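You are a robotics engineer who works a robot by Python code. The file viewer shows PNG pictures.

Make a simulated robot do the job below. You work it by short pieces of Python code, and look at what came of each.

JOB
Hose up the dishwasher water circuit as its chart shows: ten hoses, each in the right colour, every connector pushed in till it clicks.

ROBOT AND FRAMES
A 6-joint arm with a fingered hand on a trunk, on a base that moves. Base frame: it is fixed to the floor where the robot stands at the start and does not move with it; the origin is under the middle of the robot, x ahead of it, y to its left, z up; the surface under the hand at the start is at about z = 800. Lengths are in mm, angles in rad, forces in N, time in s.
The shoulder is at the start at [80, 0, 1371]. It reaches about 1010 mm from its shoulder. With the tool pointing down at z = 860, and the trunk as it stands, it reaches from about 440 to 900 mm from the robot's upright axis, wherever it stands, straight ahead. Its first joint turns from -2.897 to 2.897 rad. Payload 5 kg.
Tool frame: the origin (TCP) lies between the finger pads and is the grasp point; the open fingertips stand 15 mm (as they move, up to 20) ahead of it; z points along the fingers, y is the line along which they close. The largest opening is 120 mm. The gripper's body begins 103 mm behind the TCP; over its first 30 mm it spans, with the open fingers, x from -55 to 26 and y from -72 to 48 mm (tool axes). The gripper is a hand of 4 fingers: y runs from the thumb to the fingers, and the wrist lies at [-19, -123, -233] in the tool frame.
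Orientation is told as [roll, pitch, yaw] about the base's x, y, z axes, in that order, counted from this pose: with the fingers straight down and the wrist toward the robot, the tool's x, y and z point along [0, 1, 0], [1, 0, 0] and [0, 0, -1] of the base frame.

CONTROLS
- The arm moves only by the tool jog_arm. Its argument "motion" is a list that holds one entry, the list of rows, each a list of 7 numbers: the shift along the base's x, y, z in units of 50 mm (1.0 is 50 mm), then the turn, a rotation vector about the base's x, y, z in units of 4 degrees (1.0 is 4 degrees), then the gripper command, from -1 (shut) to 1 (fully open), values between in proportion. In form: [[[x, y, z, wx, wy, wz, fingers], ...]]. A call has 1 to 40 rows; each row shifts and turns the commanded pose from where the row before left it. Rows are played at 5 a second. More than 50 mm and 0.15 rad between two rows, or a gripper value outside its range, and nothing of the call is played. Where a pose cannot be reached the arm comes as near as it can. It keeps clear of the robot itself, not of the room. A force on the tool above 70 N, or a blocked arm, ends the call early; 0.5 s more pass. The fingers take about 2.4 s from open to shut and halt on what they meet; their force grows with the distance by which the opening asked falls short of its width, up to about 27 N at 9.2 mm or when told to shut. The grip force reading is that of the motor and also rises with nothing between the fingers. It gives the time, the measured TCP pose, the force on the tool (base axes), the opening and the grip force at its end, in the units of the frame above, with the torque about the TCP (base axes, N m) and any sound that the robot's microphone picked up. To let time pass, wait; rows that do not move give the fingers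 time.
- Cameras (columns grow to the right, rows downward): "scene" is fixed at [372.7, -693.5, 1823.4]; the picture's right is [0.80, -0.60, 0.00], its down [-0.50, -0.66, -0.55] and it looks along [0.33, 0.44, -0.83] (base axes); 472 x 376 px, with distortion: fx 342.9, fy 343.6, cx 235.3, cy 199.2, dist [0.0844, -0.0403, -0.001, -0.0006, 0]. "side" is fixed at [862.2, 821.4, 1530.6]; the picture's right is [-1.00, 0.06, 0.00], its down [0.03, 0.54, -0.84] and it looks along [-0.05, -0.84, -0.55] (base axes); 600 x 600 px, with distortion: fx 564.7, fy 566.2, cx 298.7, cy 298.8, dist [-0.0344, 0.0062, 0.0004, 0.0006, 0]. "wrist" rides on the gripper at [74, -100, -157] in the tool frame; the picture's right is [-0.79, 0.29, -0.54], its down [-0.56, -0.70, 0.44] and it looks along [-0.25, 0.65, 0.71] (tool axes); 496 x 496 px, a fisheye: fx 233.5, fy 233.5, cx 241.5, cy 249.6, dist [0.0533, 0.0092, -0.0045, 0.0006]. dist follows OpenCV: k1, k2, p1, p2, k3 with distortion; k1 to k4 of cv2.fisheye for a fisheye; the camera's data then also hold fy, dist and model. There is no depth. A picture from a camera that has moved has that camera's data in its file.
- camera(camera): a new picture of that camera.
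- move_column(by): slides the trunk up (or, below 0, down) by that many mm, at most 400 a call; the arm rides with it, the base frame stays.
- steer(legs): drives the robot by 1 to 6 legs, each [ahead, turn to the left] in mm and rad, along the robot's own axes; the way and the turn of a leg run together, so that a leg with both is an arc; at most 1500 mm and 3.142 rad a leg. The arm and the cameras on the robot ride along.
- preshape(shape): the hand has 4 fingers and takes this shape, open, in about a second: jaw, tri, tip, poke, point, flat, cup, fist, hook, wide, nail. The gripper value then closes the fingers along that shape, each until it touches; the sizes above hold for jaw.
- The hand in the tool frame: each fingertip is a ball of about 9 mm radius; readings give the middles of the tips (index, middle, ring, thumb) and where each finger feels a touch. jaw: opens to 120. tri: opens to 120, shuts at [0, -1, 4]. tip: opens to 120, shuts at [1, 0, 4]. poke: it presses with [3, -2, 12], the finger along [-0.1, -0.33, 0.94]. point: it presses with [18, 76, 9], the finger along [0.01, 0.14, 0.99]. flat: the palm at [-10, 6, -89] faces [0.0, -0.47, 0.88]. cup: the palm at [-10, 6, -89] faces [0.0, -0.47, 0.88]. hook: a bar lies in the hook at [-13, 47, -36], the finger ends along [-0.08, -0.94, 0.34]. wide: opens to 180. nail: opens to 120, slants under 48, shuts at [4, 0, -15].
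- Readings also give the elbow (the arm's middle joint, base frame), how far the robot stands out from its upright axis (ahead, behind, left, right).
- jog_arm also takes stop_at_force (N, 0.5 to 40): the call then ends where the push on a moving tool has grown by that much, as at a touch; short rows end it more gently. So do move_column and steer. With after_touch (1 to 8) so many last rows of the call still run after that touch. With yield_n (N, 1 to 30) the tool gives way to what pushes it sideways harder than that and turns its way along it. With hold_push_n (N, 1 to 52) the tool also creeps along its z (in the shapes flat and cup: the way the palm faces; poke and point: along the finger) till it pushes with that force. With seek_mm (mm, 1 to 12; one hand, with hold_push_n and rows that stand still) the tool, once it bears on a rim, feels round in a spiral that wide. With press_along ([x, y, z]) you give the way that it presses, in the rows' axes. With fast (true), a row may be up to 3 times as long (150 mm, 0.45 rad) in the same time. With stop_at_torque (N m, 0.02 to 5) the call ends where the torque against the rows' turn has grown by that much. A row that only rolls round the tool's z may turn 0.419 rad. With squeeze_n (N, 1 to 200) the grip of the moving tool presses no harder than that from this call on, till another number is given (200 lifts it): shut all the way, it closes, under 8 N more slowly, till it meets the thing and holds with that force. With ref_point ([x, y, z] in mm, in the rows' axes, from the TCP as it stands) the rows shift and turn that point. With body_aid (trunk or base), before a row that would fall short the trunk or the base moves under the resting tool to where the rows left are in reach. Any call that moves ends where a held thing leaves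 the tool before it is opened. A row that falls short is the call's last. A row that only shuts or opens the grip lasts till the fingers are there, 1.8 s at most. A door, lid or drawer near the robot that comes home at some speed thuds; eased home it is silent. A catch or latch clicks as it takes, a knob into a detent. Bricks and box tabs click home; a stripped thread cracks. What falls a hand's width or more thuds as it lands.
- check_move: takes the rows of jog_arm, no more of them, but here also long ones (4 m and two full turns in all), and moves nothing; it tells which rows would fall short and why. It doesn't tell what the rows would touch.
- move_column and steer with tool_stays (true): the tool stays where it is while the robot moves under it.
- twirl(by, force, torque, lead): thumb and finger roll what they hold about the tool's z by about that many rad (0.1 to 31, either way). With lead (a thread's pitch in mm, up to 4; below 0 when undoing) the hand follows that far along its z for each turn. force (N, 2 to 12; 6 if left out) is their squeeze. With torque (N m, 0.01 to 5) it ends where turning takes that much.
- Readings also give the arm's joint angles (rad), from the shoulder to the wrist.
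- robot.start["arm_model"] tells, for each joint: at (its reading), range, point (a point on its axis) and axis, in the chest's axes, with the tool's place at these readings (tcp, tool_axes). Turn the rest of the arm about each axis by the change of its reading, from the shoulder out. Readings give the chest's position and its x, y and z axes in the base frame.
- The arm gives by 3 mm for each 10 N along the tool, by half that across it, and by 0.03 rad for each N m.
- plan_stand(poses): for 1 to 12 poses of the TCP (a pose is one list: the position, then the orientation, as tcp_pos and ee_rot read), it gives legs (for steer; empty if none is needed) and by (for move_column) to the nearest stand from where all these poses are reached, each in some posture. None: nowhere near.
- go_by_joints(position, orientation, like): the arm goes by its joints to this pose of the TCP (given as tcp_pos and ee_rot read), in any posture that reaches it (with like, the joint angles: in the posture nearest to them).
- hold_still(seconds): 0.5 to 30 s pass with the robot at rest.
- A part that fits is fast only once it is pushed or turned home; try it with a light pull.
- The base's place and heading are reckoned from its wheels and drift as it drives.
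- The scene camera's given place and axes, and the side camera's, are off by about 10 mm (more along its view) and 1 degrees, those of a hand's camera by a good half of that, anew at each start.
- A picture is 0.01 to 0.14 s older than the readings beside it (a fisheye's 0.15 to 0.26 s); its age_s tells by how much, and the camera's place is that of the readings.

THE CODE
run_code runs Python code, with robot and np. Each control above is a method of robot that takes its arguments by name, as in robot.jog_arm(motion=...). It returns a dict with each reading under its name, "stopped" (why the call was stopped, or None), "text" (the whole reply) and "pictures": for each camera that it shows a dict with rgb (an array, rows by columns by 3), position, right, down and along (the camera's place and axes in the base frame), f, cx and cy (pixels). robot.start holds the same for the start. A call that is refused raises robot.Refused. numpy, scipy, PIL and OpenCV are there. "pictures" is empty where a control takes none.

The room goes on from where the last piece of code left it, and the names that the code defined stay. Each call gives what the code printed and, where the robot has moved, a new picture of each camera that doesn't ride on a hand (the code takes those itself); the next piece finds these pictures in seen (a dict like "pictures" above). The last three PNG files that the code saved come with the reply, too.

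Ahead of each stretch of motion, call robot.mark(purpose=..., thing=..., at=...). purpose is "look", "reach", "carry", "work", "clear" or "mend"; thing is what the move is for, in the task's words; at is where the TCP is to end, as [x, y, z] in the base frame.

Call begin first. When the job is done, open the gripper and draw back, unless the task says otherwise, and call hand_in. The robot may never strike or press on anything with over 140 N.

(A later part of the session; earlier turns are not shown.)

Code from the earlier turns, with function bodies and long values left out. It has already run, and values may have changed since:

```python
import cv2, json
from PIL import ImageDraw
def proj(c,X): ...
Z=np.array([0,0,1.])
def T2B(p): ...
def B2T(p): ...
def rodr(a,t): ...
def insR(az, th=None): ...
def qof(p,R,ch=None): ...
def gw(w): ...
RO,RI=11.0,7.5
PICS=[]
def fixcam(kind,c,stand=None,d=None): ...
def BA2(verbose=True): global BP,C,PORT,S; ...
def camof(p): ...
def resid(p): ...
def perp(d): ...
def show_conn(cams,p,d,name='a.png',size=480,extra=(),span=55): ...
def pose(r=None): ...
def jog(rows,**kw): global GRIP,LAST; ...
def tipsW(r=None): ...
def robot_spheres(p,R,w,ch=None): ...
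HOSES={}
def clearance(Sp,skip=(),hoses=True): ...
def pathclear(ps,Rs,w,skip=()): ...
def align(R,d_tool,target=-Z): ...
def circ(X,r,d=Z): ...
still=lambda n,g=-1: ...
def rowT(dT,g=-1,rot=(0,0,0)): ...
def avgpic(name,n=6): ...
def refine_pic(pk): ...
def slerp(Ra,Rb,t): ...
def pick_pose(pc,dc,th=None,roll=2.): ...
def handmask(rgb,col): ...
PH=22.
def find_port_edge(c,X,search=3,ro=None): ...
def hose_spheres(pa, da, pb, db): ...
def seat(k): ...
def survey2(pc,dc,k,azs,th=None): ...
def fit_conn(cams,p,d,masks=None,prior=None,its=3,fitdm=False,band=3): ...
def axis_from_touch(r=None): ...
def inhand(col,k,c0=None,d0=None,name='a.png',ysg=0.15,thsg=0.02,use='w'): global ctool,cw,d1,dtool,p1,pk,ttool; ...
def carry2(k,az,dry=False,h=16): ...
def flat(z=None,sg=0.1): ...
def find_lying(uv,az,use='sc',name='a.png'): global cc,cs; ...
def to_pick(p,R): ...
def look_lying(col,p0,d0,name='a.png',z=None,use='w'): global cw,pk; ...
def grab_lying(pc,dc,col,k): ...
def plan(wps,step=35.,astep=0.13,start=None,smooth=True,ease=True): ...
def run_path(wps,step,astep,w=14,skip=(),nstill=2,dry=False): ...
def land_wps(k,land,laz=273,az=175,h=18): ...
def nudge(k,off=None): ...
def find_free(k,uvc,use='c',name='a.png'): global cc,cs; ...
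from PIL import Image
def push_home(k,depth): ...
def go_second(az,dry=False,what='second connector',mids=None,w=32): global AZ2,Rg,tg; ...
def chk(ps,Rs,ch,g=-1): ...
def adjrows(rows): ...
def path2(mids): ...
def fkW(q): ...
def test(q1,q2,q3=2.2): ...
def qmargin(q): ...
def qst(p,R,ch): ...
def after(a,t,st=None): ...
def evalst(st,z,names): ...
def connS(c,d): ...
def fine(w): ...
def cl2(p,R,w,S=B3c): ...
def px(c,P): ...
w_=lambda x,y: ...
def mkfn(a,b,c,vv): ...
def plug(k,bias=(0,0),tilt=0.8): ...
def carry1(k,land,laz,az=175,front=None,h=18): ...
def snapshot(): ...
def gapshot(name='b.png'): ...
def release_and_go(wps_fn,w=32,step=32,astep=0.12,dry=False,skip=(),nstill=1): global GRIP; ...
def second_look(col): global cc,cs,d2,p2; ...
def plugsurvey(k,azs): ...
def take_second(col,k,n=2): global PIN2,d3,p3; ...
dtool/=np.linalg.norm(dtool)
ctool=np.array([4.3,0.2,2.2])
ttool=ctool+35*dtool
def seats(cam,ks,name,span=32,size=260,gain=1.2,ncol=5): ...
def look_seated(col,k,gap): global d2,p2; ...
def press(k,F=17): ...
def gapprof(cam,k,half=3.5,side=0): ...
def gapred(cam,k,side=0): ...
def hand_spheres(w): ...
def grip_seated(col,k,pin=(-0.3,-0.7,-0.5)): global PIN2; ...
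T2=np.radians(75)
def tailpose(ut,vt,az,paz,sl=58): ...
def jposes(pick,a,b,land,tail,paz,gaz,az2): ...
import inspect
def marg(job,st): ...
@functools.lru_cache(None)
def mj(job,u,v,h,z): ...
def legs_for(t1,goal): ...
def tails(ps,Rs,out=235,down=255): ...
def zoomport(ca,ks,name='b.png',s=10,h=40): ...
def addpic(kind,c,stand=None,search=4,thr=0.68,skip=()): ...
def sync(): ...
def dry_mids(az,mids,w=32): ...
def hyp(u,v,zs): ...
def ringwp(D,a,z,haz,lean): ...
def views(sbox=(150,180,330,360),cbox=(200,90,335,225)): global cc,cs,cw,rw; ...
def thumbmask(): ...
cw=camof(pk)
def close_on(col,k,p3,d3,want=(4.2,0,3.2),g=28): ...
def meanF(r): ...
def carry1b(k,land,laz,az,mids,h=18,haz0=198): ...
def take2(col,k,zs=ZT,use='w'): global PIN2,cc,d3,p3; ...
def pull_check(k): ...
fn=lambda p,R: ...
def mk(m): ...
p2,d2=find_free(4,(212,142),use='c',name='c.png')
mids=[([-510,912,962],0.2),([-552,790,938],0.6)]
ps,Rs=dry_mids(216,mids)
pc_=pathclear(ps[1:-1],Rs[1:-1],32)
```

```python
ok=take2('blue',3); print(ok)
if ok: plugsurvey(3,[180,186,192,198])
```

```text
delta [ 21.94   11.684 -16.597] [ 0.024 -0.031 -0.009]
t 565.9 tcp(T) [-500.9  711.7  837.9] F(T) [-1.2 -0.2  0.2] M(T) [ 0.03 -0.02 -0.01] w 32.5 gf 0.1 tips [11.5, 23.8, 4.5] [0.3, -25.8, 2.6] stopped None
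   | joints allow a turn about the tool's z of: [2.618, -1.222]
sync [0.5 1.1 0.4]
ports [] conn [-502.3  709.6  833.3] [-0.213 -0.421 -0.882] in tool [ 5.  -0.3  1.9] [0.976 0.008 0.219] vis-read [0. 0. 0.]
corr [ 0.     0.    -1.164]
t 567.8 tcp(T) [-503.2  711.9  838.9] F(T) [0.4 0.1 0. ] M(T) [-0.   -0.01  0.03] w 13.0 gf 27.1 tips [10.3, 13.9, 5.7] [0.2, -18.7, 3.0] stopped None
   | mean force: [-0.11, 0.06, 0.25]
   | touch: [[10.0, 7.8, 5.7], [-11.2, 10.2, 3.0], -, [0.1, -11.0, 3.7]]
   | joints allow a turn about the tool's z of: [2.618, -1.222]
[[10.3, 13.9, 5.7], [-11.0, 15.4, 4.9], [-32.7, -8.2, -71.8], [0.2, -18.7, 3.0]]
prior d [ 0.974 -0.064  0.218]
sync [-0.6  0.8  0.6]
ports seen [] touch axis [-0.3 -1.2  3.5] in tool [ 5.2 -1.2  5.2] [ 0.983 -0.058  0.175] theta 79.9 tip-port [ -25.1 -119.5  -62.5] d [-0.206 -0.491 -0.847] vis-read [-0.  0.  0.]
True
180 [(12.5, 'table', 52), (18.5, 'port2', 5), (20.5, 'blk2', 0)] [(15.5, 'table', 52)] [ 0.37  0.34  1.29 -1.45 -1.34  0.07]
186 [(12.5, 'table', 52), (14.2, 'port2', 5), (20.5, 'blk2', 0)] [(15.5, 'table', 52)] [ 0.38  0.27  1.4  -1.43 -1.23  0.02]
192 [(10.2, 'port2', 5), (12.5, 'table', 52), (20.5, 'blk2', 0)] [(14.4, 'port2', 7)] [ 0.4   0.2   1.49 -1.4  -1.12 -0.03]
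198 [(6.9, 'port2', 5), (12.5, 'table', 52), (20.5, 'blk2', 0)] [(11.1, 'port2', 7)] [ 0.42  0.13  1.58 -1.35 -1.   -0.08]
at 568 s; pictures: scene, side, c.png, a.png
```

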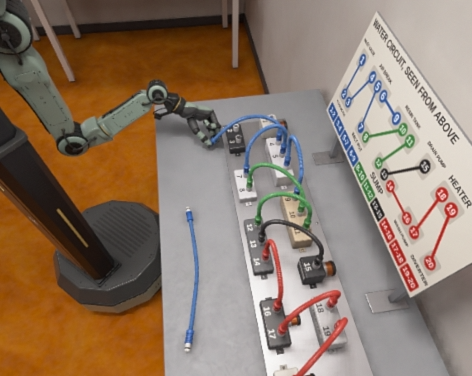

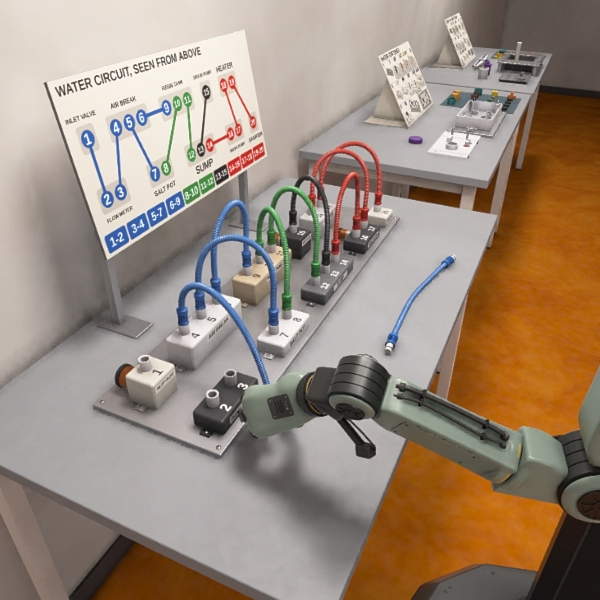

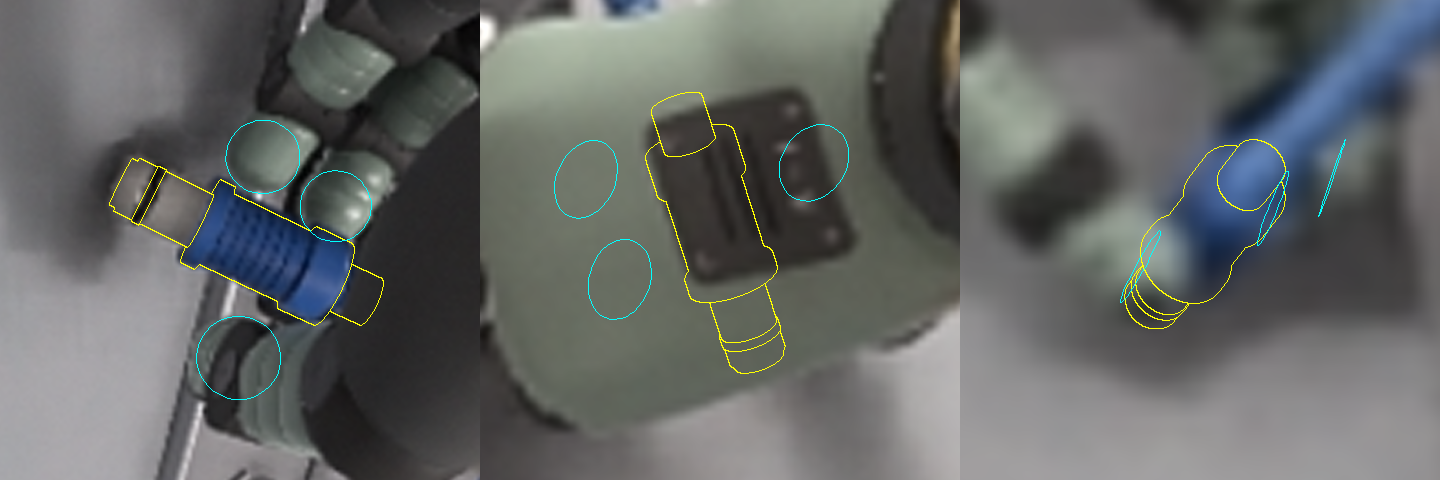

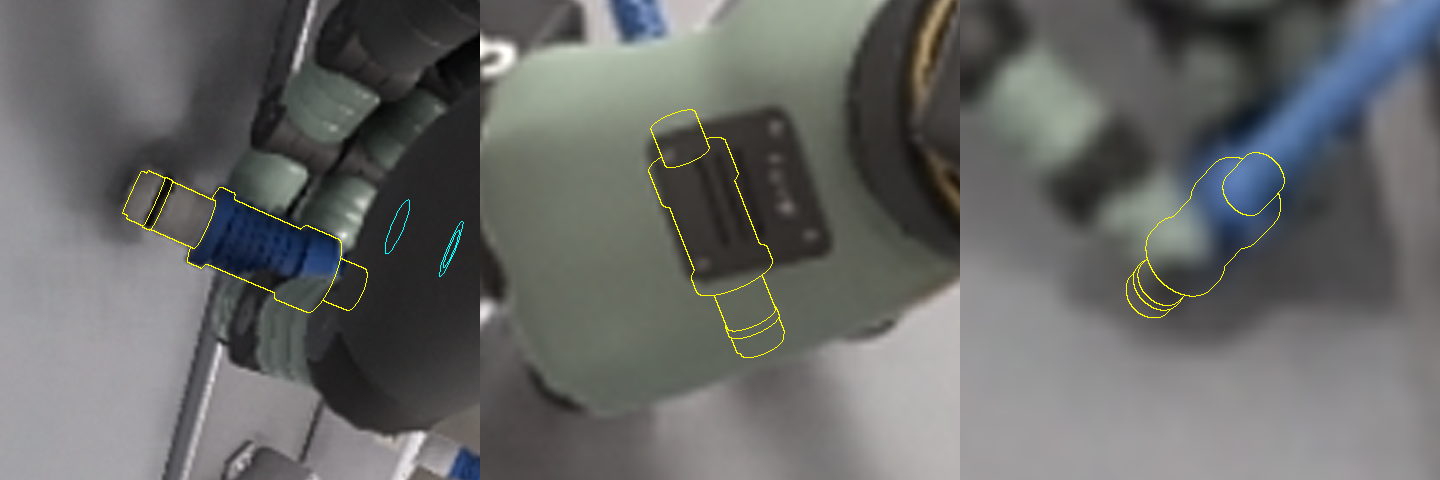

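```python
def carry2b(k,az,dth=2.5,h=17):
    p,R=pose(); dt=rodr(np.array([0,1.,0]),-np.radians(dth))@dtool; print('theta',np.degrees(np.arctan2(dt[0],dt[2])))
    Ri=align(insR(az,T2),dt); pre=PORT[k]+Z*h-Ri@(ctool+35*dt)
    wps=[(p+Z*34+(pre-p)*np.array([.06,.06,0]),slerp(R,Ri,0.25),-1),(np.r_[(p*0.45+pre*0.55)[:2],pre[2]+2],slerp(R,Ri,0.8),-1),(pre,Ri,-1,14)]
    rows,ps,Rs=plan(wps,20,0.09); tipS=np.array([np.r_[a+b@ttool,7] for a,b in zip(ps,Rs)]); cl=clearance(tipS[2:-2],skip=('cur',))[:2]; pc_=pathclear(ps,Rs,14,('cur',)); print('tip',cl)
    assert cl[0][0]>8 and pc_[0][0]>8, pc_
    robot.mark(purpose='carry',thing='blue hose connector to port %d'%k,at=(pre-Z*(h+20)).tolist())
    return run_path(wps,20,0.09,skip=('cur',))
r=carry2b(3,188); sync(); inhand('blue',3,thsg=0.025); zoomport(cw,[3,2])
```

```text
theta 77.41470188748872
tip [(15.2, 'port3', 6), (33.7, 'blk2', 6)]
11 rows; qmin [ 0.37 -0.08  1.57 -1.33 -1.25 -0.79] qmax [ 0.52  0.25  2.08 -0.49 -1.19 -0.14] max dq 0.12
[(22.9, 'blk2', 'sph55', 'row0'), (25.3, 'table', 'sph0', 'row0'), (30.1, 'board', 'sph56', 'row0'), (38.6, 'port3', 'sph0', 'row9')]
every row is in reach 13
t 570.5 tcp(T) [-487.1  811.8  922.5] F(T) [-0.7 -0.5  0. ] M(T) [-0.01 -0.03 -0.03] w 13.1 gf 27.4 tips [10.3, 13.9, 5.7] [0.2, -18.7, 3.0] stopped None
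   | mean force: [-0.18, 0.11, 0.01]
   | touch: [[10.9, 7.8, 4.9], [-11.3, 10.4, 2.6], -, [0.5, -11.0, 3.3]]
   | joints allow a turn about the tool's z of: [1.396, -1.92]
   err(T) [ 0.2 -0.1 -1.3]
sync [ 2.3  0.7 -1.6]
ports seen [1, 2, 3] touch axis [ 0.2 -1.   2.3] in tool [ 5.4 -1.4  5.7] [ 0.983 -0.043  0.178] theta 79.7 tip-port [-1.   1.7 15.3] d [-0.042  0.009 -0.999] vis-read [ 1.4 -0.2  1.5]
at 571 s; pictures: scene, side, a.png, b.png
```

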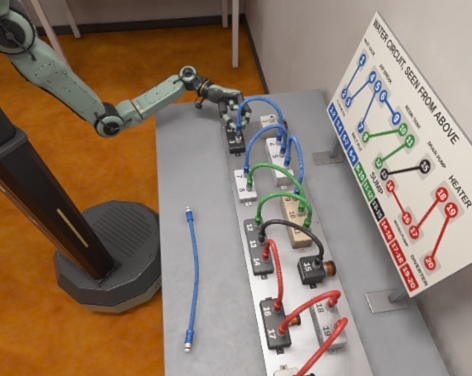

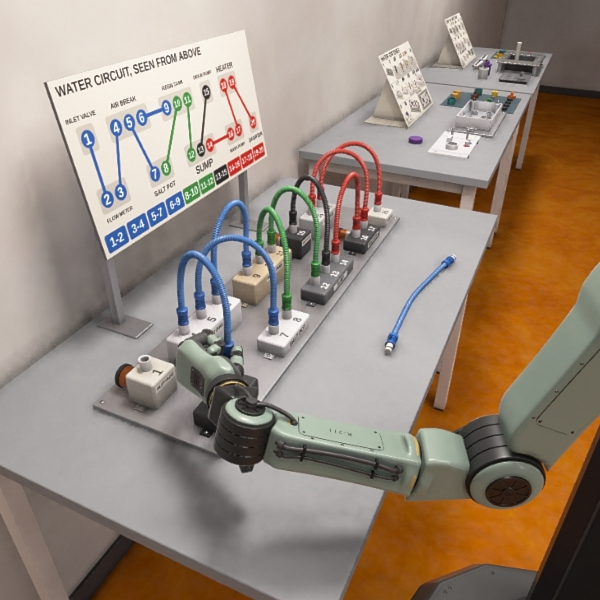

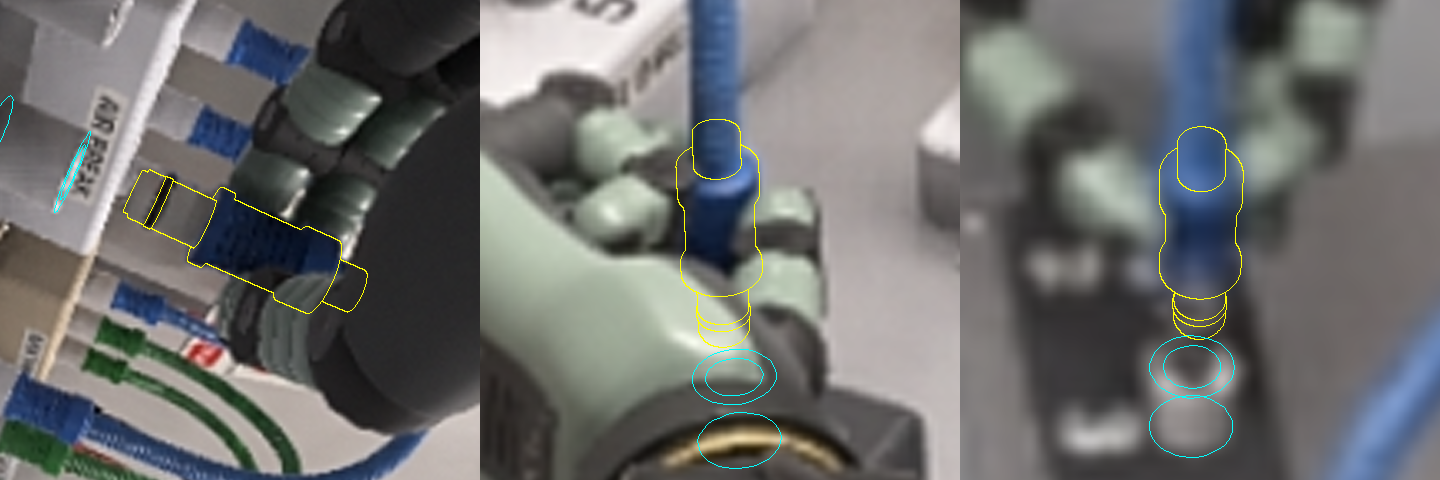

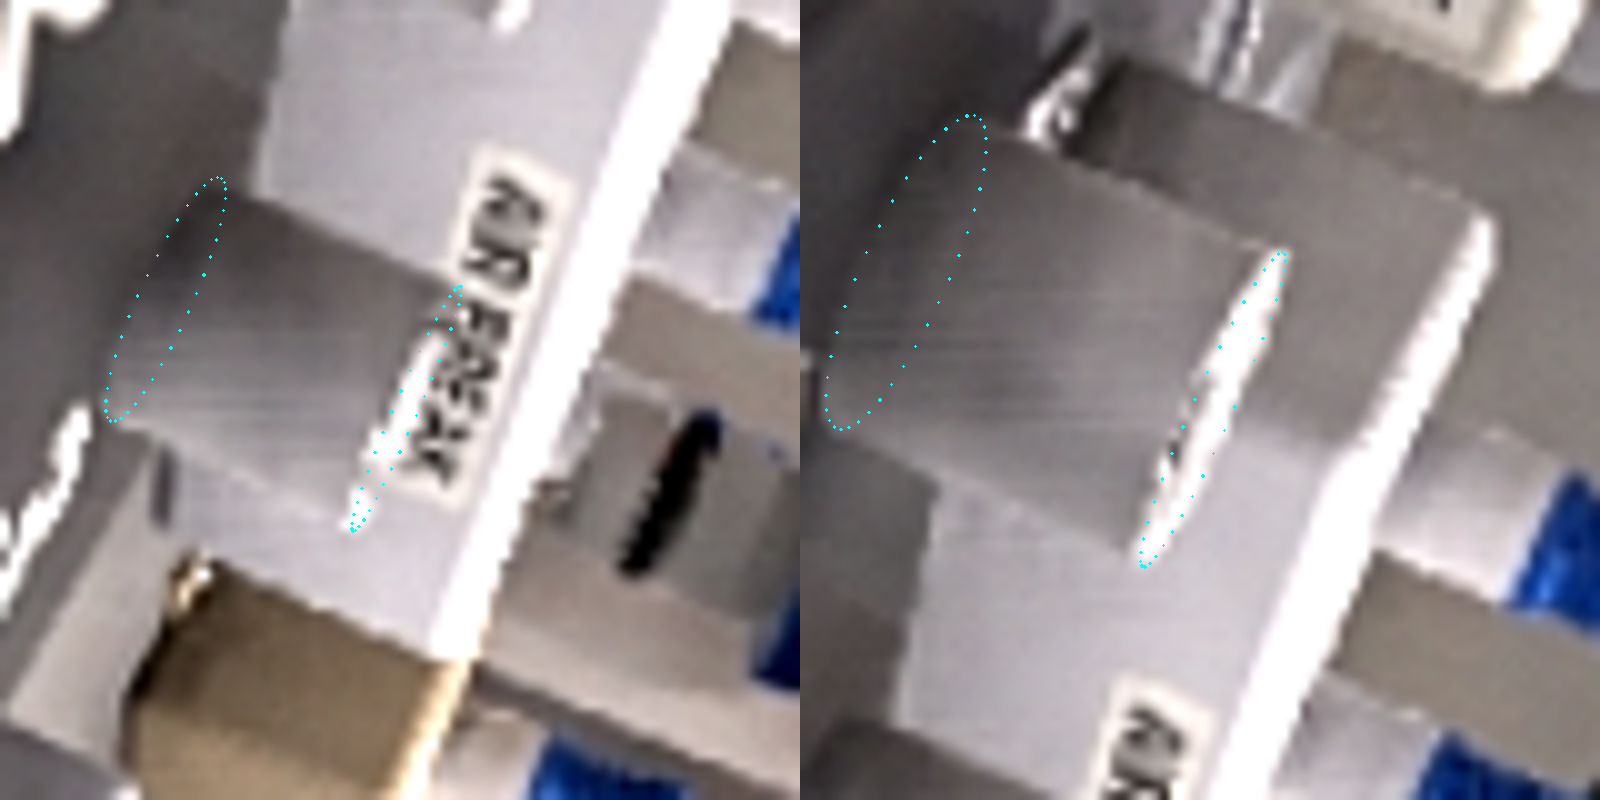

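```python
ok=plug(3,bias=(-0.2,-0.1),tilt=0.5)
```

```text
t 571.4 tcp(T) [-486.8  811.4  914.3] F(T) [ 0.  -0.7  0.5] M(T) [-0.01 -0.02 -0.01] w 13.2 gf 27.0 tips [10.3, 13.9, 5.7] [0.2, -18.7, 3.0] stopped None
   | touch: [[10.8, 8.0, 5.5], [-12.3, 8.9, 3.8], -, [-0.3, -11.4, 3.1]]
   | joints allow a turn about the tool's z of: [1.396, -2.269]
above rim [ 1.6 -0.6  8.8]
t 572.9 tcp(T) [-487.8  811.7  906. ] F(T) [ 0.4 -0.1 -1.4] M(T) [ 0.02 -0.02 -0.01] w 14.3 gf 27.2 tips [11.0, 14.2, 4.3] [0.2, -18.7, 3.0] stopped stopped in row 5: the force on the tool changed by as much as was asked; the commanded pose now lies on the row's line, as far along as the tool got
   | touch: [[9.8, 8.0, 4.6], [-13.3, 9.5, 3.6], -, [-0.6, -11.9, 2.2]]
   | joints allow a turn about the tool's z of: [1.222, -2.269]
   | stopped in row 5: the force on the tool changed by as much as was asked; the commanded pose now lies on the row's line, as far along as the tool got
tip [ 0.6 -0.2  0.5]
t 576.7 tcp(T) [-487.9  814.4  891.6] F(T) [ 0.6 -1.1 -0.9] M(T) [-0.05  0.01 -0.02] w 13.6 gf 26.6 tips [10.7, 12.5, 3.8] [-1.0, -18.0, 3.1] stopped stopped in row 3: it sank and bears again, or is held from two sides; the commanded pose is now the measured one
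   | mean force: [0.03, -1.35, 3.79]
   | touch: [[10.0, 7.1, 5.4], [-11.4, 9.0, 3.1], -, [-0.9, -11.4, 1.8]]
   | joints allow a turn about the tool's z of: [1.047, -2.094]
   | the tool went since the first touch: [1.6, -0.8, -6.0]
   | stopped in row 3: it sank and bears again, or is held from two sides; the commanded pose is now the measured one
after seek [  2.3   3.5 -13.7]
t 578.5 tcp(T) [-488.9  814.6  883.5] F(T) [ 2.4 -2.  22.5] M(T) [ 0.09 -0.03  0.05] w 13.3 gf 27.8 tips [10.1, 11.6, 4.5] [-5.2, -17.8, 3.2] stopped None
   | touch: [[11.7, 6.7, 4.5], [-13.5, 9.4, 2.9], -, [-3.6, -11.7, 2.0]]
   | joints allow a turn about the tool's z of: [1.047, -2.094]
   | heard: snap
push moved [-1.   0.2 -8.1]
t 579.8 tcp(T) [-487.8  812.5  887.1] F(T) [ 1.3 -1.9 -9.6] M(T) [-0.05  0.01  0.02] w 13.5 gf 26.7 tips [10.1, 13.6, 3.9] [-0.3, -17.7, 3.0] stopped None
   | mean force: [-2.19, 0.27, -8.02]
   | touch: [[10.1, 6.5, 5.4], [-12.2, 8.7, 4.0], -, [-1.5, -11.4, 2.5]]
   | joints allow a turn about the tool's z of: [1.047, -2.094]
pull rose 3.6 F 8.809999999999999
t 580.3 tcp(T) [-486.8  813.   886.9] F(T) [ 0.5 -2.9  0.4] M(T) [-0.03  0.02  0.02] w 13.6 gf 27.5 tips [10.1, 13.6, 3.9] [-3.0, -18.2, 3.3] stopped None
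   | touch: [[10.0, 7.4, 3.6], [-12.8, 9.0, 3.4], -, [-2.7, -12.0, 1.3]]
   | joints allow a turn about the tool's z of: [1.047, -2.094]
HELD
at 580 s; pictures: scene, side, b.png
```

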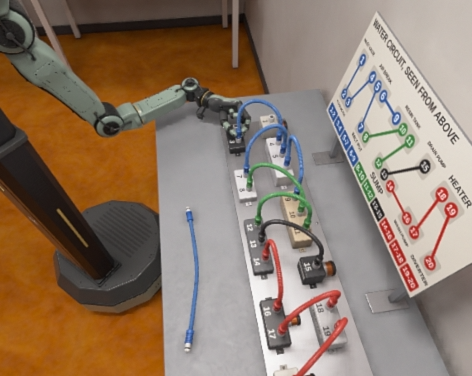

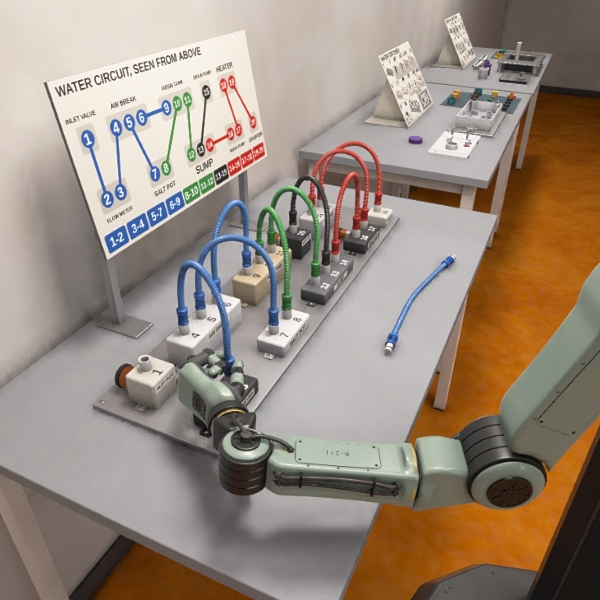

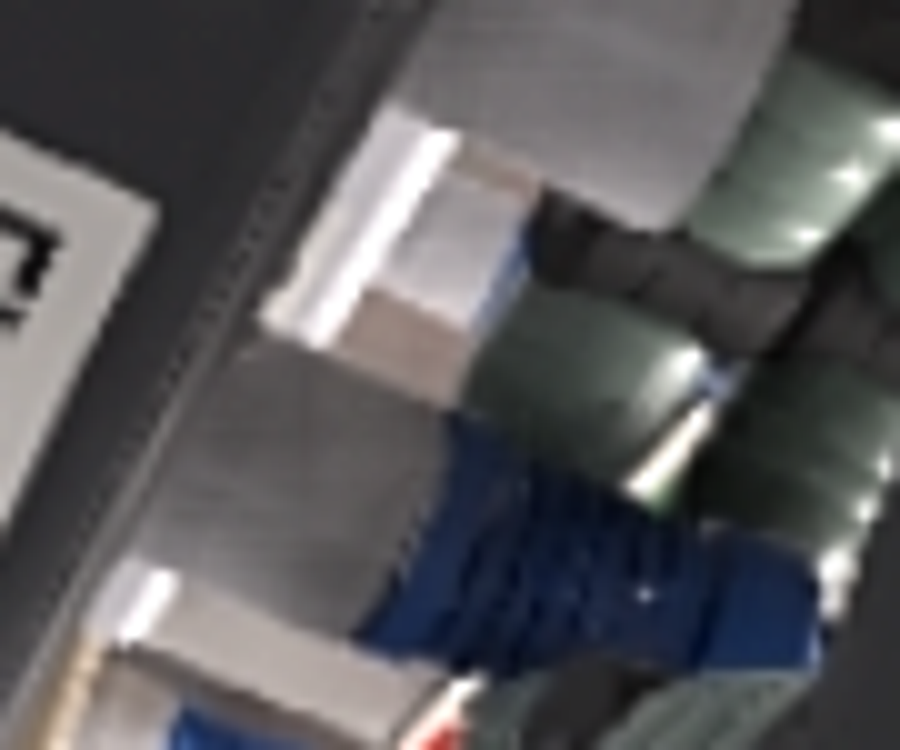

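```python
def gapzoom(name='b.png',gain=2.6):
    a=avgpic('wrist',8); im=np.clip((a['rgb'][272:318,198:244].astype(float)-15)*gain,0,255).astype(np.uint8)
    Image.fromarray(im).resize((920,920),Image.BICUBIC).save(name)
gapzoom()
```

```text
at 580 s; pictures: b.png
```

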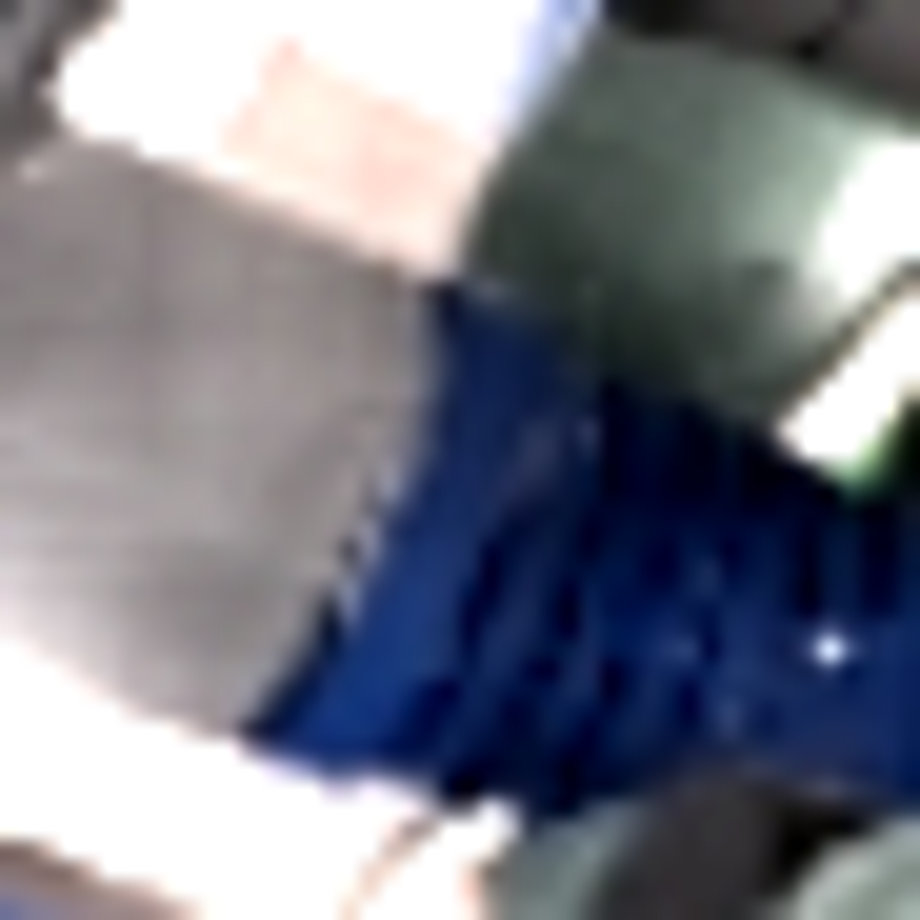

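```python
robot.mark(purpose='work',thing='blue hose connector into port 3',at=(pose()[0]-Z*2).tolist())
pa=pose()[0]; r=jog([rowT([0,0,-2.6])]*4+still(1),stop_at_force=18); print('pressed',B2T(pose()[0]-pa).round(1)); gapzoom()
```

```text
t 581.6 tcp(T) [-487.6  814.3  883.7] F(T) [ 2.1 -1.7 14.2] M(T) [ 0.07 -0.05  0.  ] w 13.4 gf 27.0 tips [9.6, 12.6, 4.5] [-4.7, -18.4, 2.4] stopped None
   | touch: [[9.5, 7.2, 4.2], [-13.4, 9.9, 2.8], -, [-4.9, -11.9, 1.6]]
   | joints allow a turn about the tool's z of: [1.047, -2.094]
pressed [-0.8  1.4 -3.2]
at 582 s; pictures: scene, side, b.png
```

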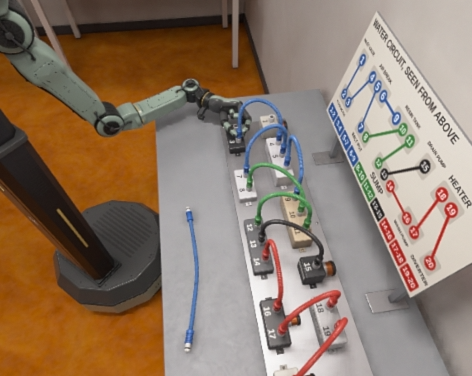

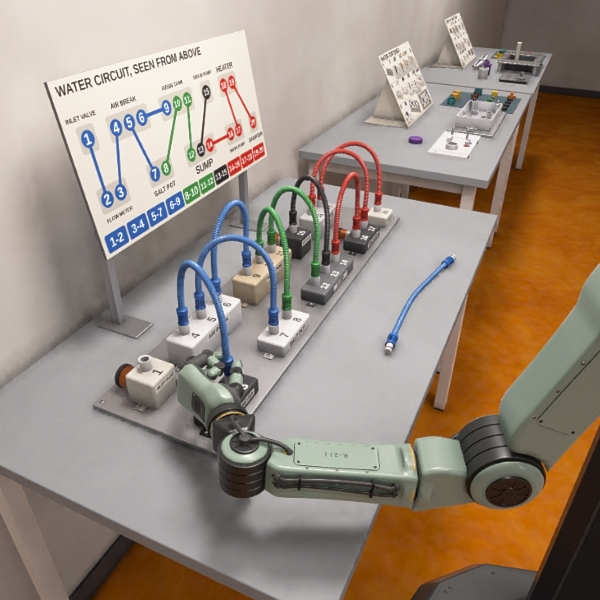

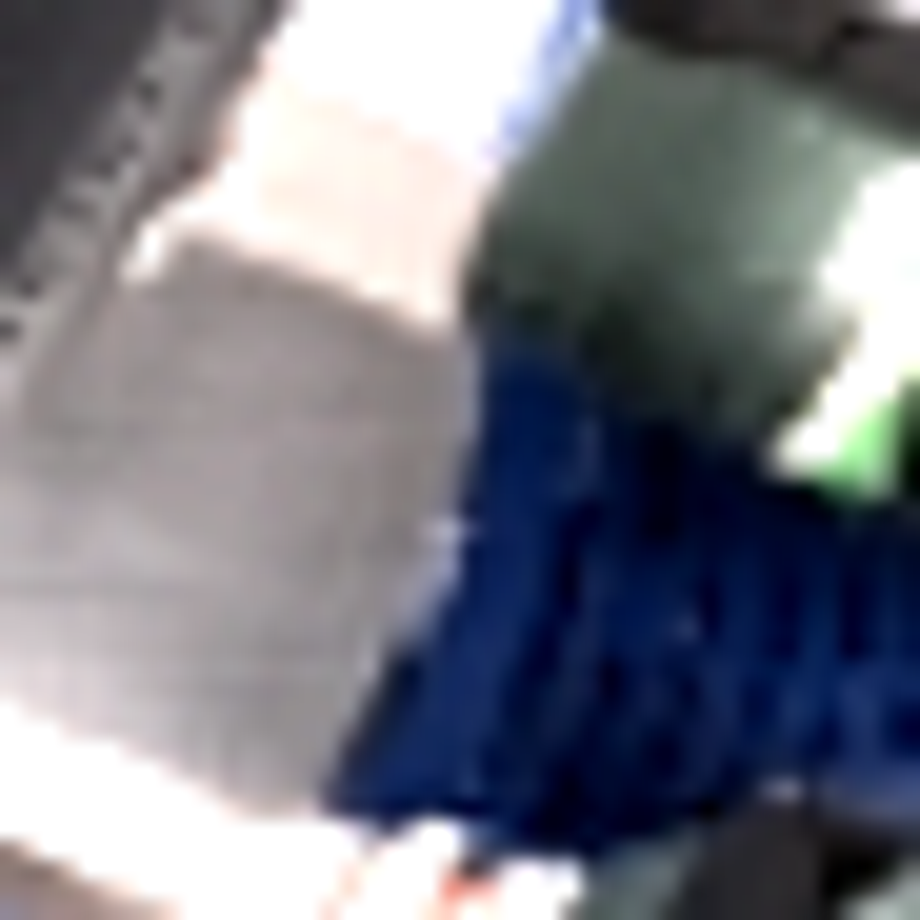

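```python
def gapmeas(k,col='blue',name='a.png',mask=None):
    a=avgpic('wrist',8); pk_=addpic('wrist',a,thr=0.62); PICS.pop(); ca=fixcam('wrist',a)
    f=find_port_edge(ca,PORT[k]); print('rim',f,proj(ca,PORT[k])[0]); pk_['obs'][k]=f[0]; refine_pic(pk_); c_=camof(pk_); print(resid(pk_))
    pA=seat(k); mk_=handmask(c_['rgb'],col) if mask is None else mask.copy()
    # leave out the port side of the joint
    poly=proj(c_,[PORT[k]+perp(PORT[k]-c_['position'])[0]*0+x for x in (np.cross(Z,PORT[k]-c_['position'])/np.linalg.norm(np.cross(Z,PORT[k]-c_['position']))*s+Z*z_ for s,z_ in ((-20,3),(20,3),(20,-30),(-20,-30)))])
    m2=np.zeros((496,496),np.uint8); cv2.fillPoly(m2,[np.round(poly).astype(np.int32)],1)
    p_,d_=fit_conn([c_],pA+Z*0.7,-Z,masks=[mk_|m2.astype(bool)],prior=lambda P_,D_:np.r_[((P_-pA)[:2])/0.4,(D_+Z)/0.01],its=4)
    print('off seat',B2T(p_-pA).round(2),B2T(d_))
    uv=proj(c_,PORT[k]+Z*8)[0]; x0,y0=int(uv[0]-28),int(uv[1]-28); s=18
    I=Image.fromarray(np.clip((c_['rgb'][y0:y0+56,x0:x0+56].astype(float)-15)*2.4,0,255).astype(np.uint8)).resize((56*s,56*s),Image.BICUBIC); D_=ImageDraw.Draw(I)
    for Cc,colr in ((circ(PORT[k],RO),(0,255,255)),(circ(PORT[k]-Z*PH,RO),(0,255,255)),(circ(PORT[k]+Z*4,10.6),(255,255,0)),(circ(PORT[k]+Z*34,10.6),(255,255,0))):
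        for q in (proj(c_,Cc)-[x0,y0]+0.5)*s: D_.ellipse([q[0]-1.6,q[1]-1.6,q[0]+1.6,q[1]+1.6],fill=colr)
    I.save(name); return c_
c_=gapmeas(3); print(B2T(c_['position']),B2T(tipsW()[0]),B2T(PORT[3]),B2T(seat(3)))
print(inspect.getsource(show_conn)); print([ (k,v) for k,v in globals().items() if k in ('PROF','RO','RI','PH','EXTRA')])
```

```text
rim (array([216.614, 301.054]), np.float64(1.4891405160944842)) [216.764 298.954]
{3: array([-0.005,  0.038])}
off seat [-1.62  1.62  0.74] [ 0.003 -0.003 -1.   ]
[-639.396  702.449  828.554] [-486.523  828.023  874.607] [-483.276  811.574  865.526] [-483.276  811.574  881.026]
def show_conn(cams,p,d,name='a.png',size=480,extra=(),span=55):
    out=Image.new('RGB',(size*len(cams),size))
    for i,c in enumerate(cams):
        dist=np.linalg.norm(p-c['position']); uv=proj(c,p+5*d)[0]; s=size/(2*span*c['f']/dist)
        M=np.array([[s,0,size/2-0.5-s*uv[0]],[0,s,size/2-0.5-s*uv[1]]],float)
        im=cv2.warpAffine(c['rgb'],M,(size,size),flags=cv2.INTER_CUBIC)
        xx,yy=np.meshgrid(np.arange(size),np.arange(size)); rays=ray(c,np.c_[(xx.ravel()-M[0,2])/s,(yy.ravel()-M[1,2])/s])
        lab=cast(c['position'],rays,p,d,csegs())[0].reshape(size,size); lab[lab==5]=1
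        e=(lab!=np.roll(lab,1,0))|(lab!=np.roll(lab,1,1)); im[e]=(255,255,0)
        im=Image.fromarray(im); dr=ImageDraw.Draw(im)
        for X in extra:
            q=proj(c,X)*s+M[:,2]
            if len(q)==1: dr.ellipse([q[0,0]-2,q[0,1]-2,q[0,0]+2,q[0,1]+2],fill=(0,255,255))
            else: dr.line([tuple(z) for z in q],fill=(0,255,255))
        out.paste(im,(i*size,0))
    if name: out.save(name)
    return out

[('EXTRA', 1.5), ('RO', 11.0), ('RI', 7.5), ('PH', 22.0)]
at 582 s; pictures: a.png
```

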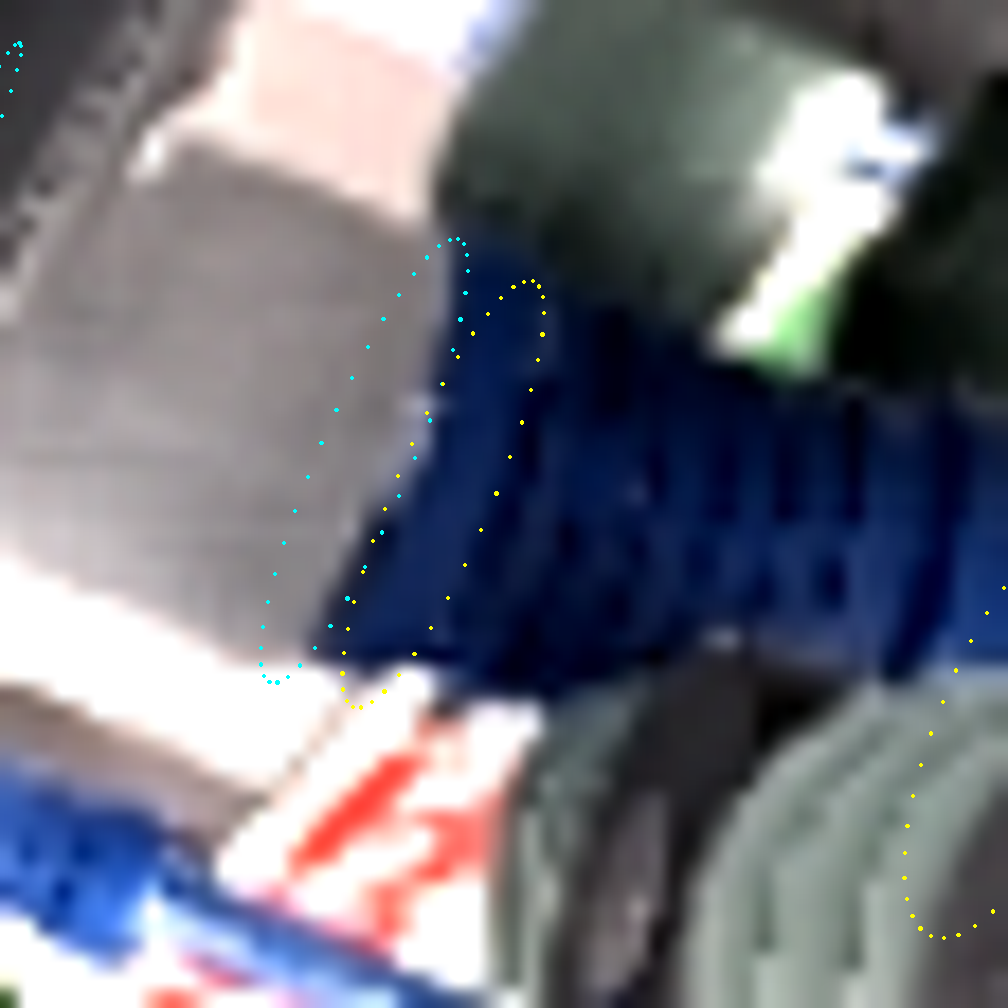

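```python
robot.mark(purpose='work',thing='blue hose connector into port 3',at=pose()[0].tolist())
r=jog([rowT([0,0,5],-1),rowT([0,0,3],gw(20)),rowT([0,0,0],gw(22)),rowT([0,-1.0,3.5],gw(22))]+still(3,-1)); print(r['fingertips'], B2T(tipsW()[0]))
gapzoom('a.png')
```

```text
t 584.2 tcp(T) [-487.3  813.6  885.5] F(T) [ 0.3 -0.2  0. ] M(T) [ 0.06 -0.    0.05] w 12.5 gf 26.6 tips [11.4, 13.1, 4.9] [0.6, -19.6, 3.4] stopped None
   | mean force: [-0.19, -0.27, 0.23]
   | touch: [[12.6, 7.4, 5.9], [-10.1, 9.1, 3.1], -, [0.0, -12.2, 3.3]]
   | joints allow a turn about the tool's z of: [1.047, -2.094]
[[11.4, 13.1, 4.9], [-11.2, 14.7, 5.0], [-32.5, -6.8, -72.3], [0.6, -19.6, 3.4]] [-486.21   827.804  874.453]
at 584 s; pictures: scene, side, a.png
```

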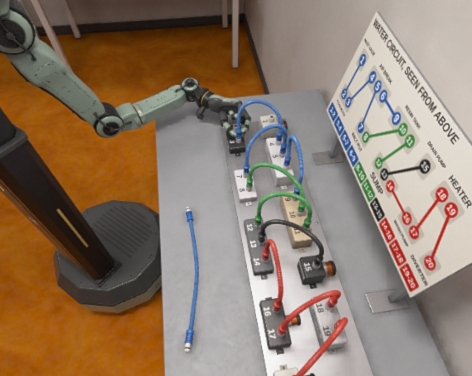

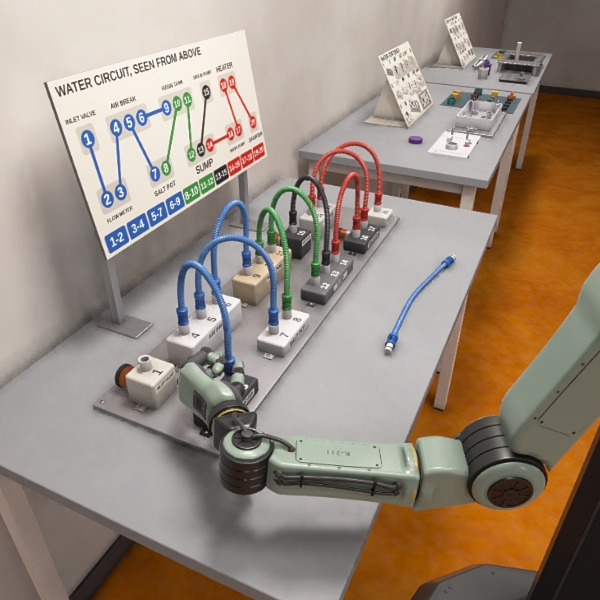

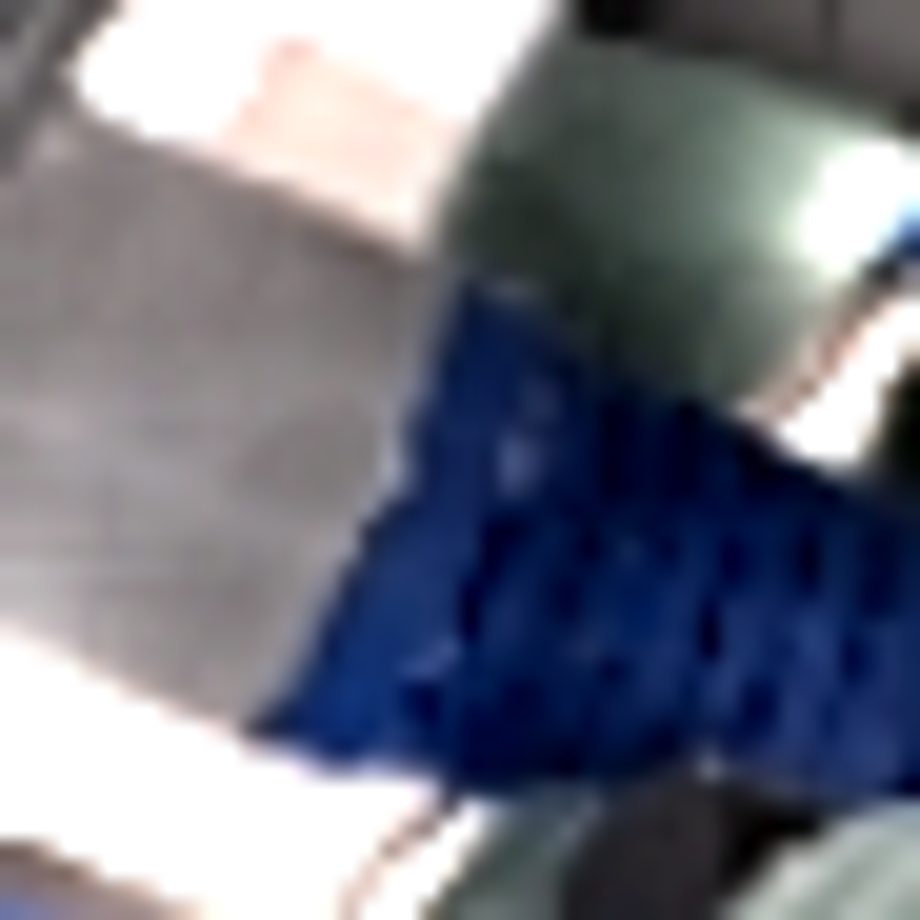

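```python
sync(); c_=gapmeas(3)
```

```text
sync [ 0.9 -1.   0.7]
rim (array([214.651, 296.595]), np.float64(1.561755209349792)) [213.301 297.495]
{3: array([ 0.032, -0.025])}
off seat [ 0.11 -0.21  0.37] [-0.002  0.001 -1.   ]
at 584 s; pictures: a.png
```

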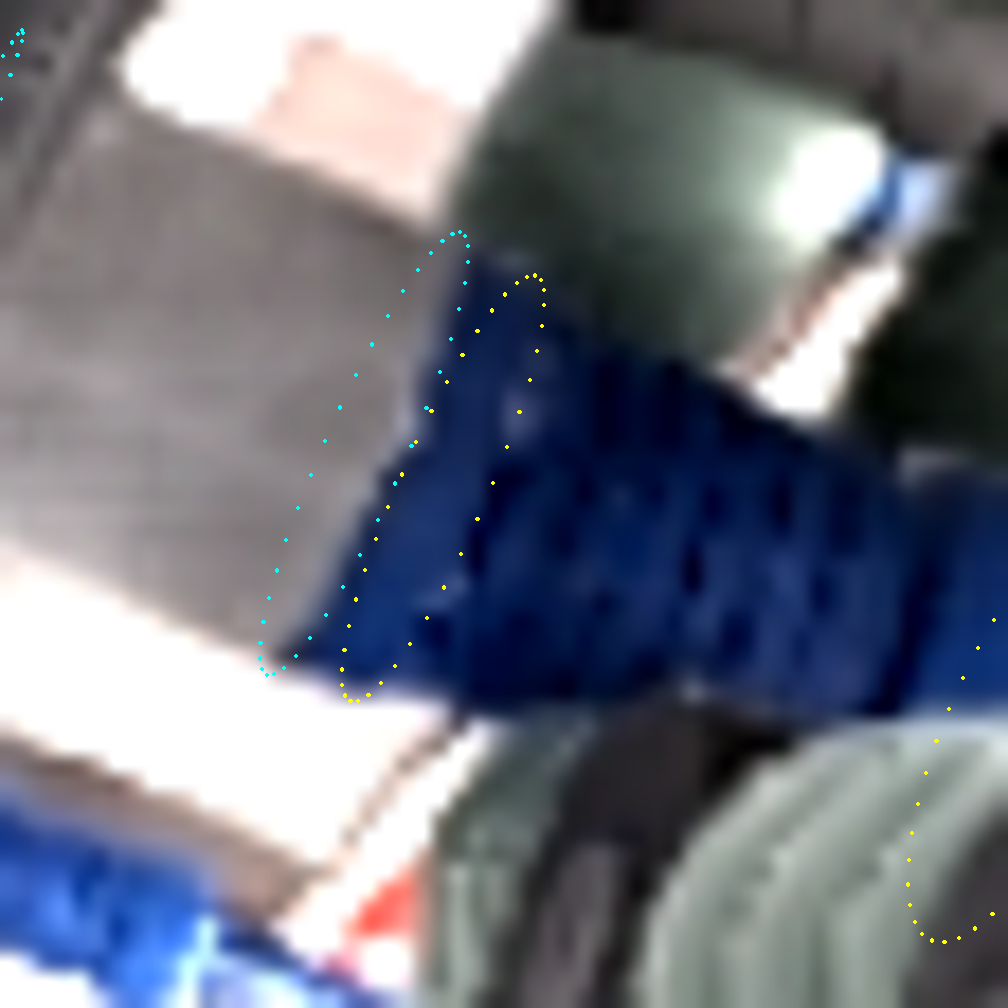

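```python
HOSES.pop('cur',None); HOSES['a4']=hose_spheres(seat(4),-Z,seat(3),-Z)
pf,df=find_lying((-177,592),180,use='sc'); tg,Rp=pick_pose(pf,df); print(B2T(tg),qof(tg,Rp),qof(tg+Z*50,Rp))
fn=lambda p,R:[(p-R[:,2]*40+Z*14,R,None),(T2B([-510,735,922]),slerp(R,Rp,.3),None),(T2B([-340,635,900]),slerp(R,Rp,.78),gw(30)),(tg+Z*22+T2B([-22,3,22]),slerp(R,Rp,.98),gw(30)),(tg+Z*22,Rp,gw(30))]
release_and_go(fn,w=32,step=42,astep=0.13,nstill=2,dry=True)
p,R=pose(); rows,ps,Rs=plan(fn(p,R),42,0.13)
for x,y in zip(ps,Rs): print(B2T(x).round(),qof(x,y).round(2),clearance(robot_spheres(x,y,32))[:2])
```

```text
lying at [-177.4  597.   810.7] [-0.993 -0.107  0.04 ]
[-172.48   598.131  814.695] [ 1.806  0.282  1.667  0.693 -1.723 -0.865] [ 1.806  0.322  1.762  0.711 -1.826 -0.776]
17 rows; qmin [ 0.31 -0.02  1.41 -1.45 -1.79 -0.83] qmax [ 1.81  0.3   2.36  0.7  -1.25  0.  ] max dq 0.23
[(12.0, 'a4', 'sph20', 'row0'), (14.7, 'B3', 'sph20', 'row16'), (20.6, 'table', 'sph10', 'row16'), (22.9, 'port2', 'sph2', 'row0')]
every row is in reach
[-512.  813.  898.] [ 0.34  0.27  1.41 -1.45 -1.25  0.  ] [(12.0, 'a4', 20), (20.5, 'table', 52)]
[-526.  804.  909.] [ 0.31  0.26  1.49 -1.39 -1.29 -0.05] [(26.2, 'a4', 10), (26.2, 'port2', 0)]
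[-523.  788.  915.] [ 0.31  0.23  1.64 -1.26 -1.32 -0.11] [(18.4, 'a4', 10), (30.9, 'port2', 0)]
[-519.  766.  920.] [ 0.33  0.18  1.79 -1.13 -1.37 -0.17] [(18.4, 'a4', 10), (36.6, 'port2', 0)]
[-513.  744.  922.] [ 0.35  0.14  1.93 -1.01 -1.42 -0.2 ] [(28.6, 'a4', 55), (47.5, 'port2', 56)]
[-505.  726.  922.] [ 0.39  0.1   2.05 -0.88 -1.46 -0.23] [(34.2, 'a4', 55), (57.8, 'port2', 56)]
[-488.  708.  920.] [ 0.47  0.06  2.16 -0.73 -1.49 -0.26] [(43.8, 'a4', 55), (67.1, 'blk2', 0)]
[-463.  691.  918.] [ 0.6   0.02  2.25 -0.55 -1.51 -0.31] [(60.8, 'a4', 57), (75.3, 'blk2', 0)]
[-433.  674.  914.] [ 0.76 -0.01  2.33 -0.34 -1.53 -0.37] [(83.0, 'a4', 58), (85.3, 'blk2', 0)]
[-399.  658.  909.] [ 0.96 -0.02  2.36 -0.11 -1.56 -0.44] [(92.5, 'table', 0), (98.2, 'blk2', 56)]
[-365.  644.  904.] [ 1.17 -0.    2.34  0.12 -1.61 -0.51] [(88.2, 'table', 0), (103.9, 'blk7', 55)]
[-332.  632.  899.] [ 1.34  0.04  2.29  0.3  -1.68 -0.57] [(83.7, 'table', 0), (107.6, 'blk7', 55)]
[-295.  622.  892.] [ 1.49  0.08  2.21  0.44 -1.72 -0.62] [(77.3, 'table', 0), (92.4, 'B3', 20)]
[-255.  613.  882.] [ 1.62  0.15  2.09  0.56 -1.76 -0.68] [(59.7, 'B3', 20), (67.9, 'table', 10)]
[-217.  605.  869.] [ 1.72  0.22  1.94  0.64 -1.79 -0.73] [(36.7, 'B3', 20), (54.1, 'table', 10)]
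[-185.  600.  851.] [ 1.79  0.28  1.78  0.69 -1.79 -0.79] [(22.4, 'B3', 20), (34.8, 'table', 10)]
[-172.  598.  837.] [ 1.81  0.3   1.71  0.7  -1.77 -0.83] [(14.7, 'B3', 20), (20.6, 'table', 10)]
at 584 s; pictures: scene, side, a.png
```

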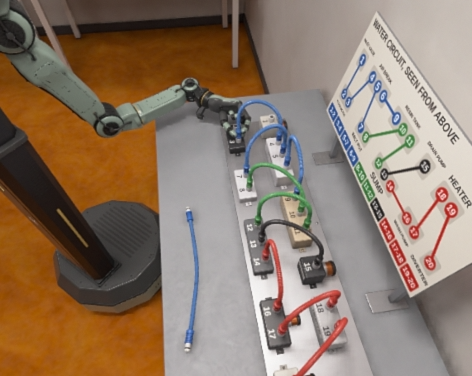

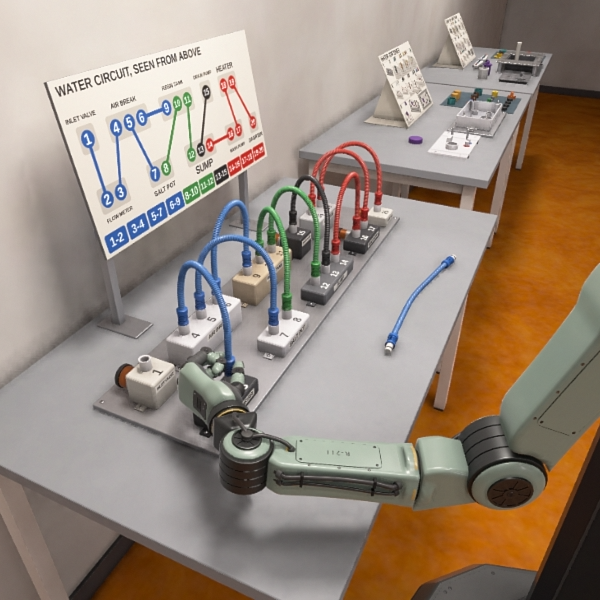

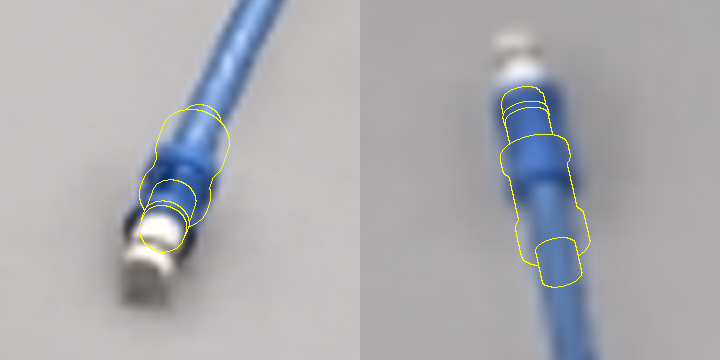

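```python
pf,df=find_lying((-199,594),186,use='sc'); tg,Rp=pick_pose(pf,df); print(B2T(tg))
fn=lambda p,R:[(p-R[:,2]*46+Z*14,R,None),(T2B([-517,735,922]),slerp(R,Rp,.3),None),(T2B([-350,632,900]),slerp(R,Rp,.78),gw(30)),(tg+Z*22+T2B([-22,3,22]),slerp(R,Rp,.98),gw(30)),(tg+Z*22,Rp,gw(30))]
release_and_go(fn,w=32,step=42,astep=0.13,nstill=2,dry=True)
```

```text
lying at [-193.9  595.6  810.7] [-0.997 -0.077 -0.008]
[-188.952  596.554  814.662]
17 rows; qmin [ 0.3  -0.03  1.41 -1.45 -1.78 -0.78] qmax [ 1.79  0.28  2.37  0.69 -1.25  0.01] max dq 0.23
[(11.2, 'B3', 'sph20', 'row16'), (12.5, 'a4', 'sph20', 'row0'), (20.3, 'table', 'sph52', 'row0'), (22.2, 'port2', 'sph2', 'row0')]
every row is in reach
at 584 s; pictures: scene, side, a.png
```

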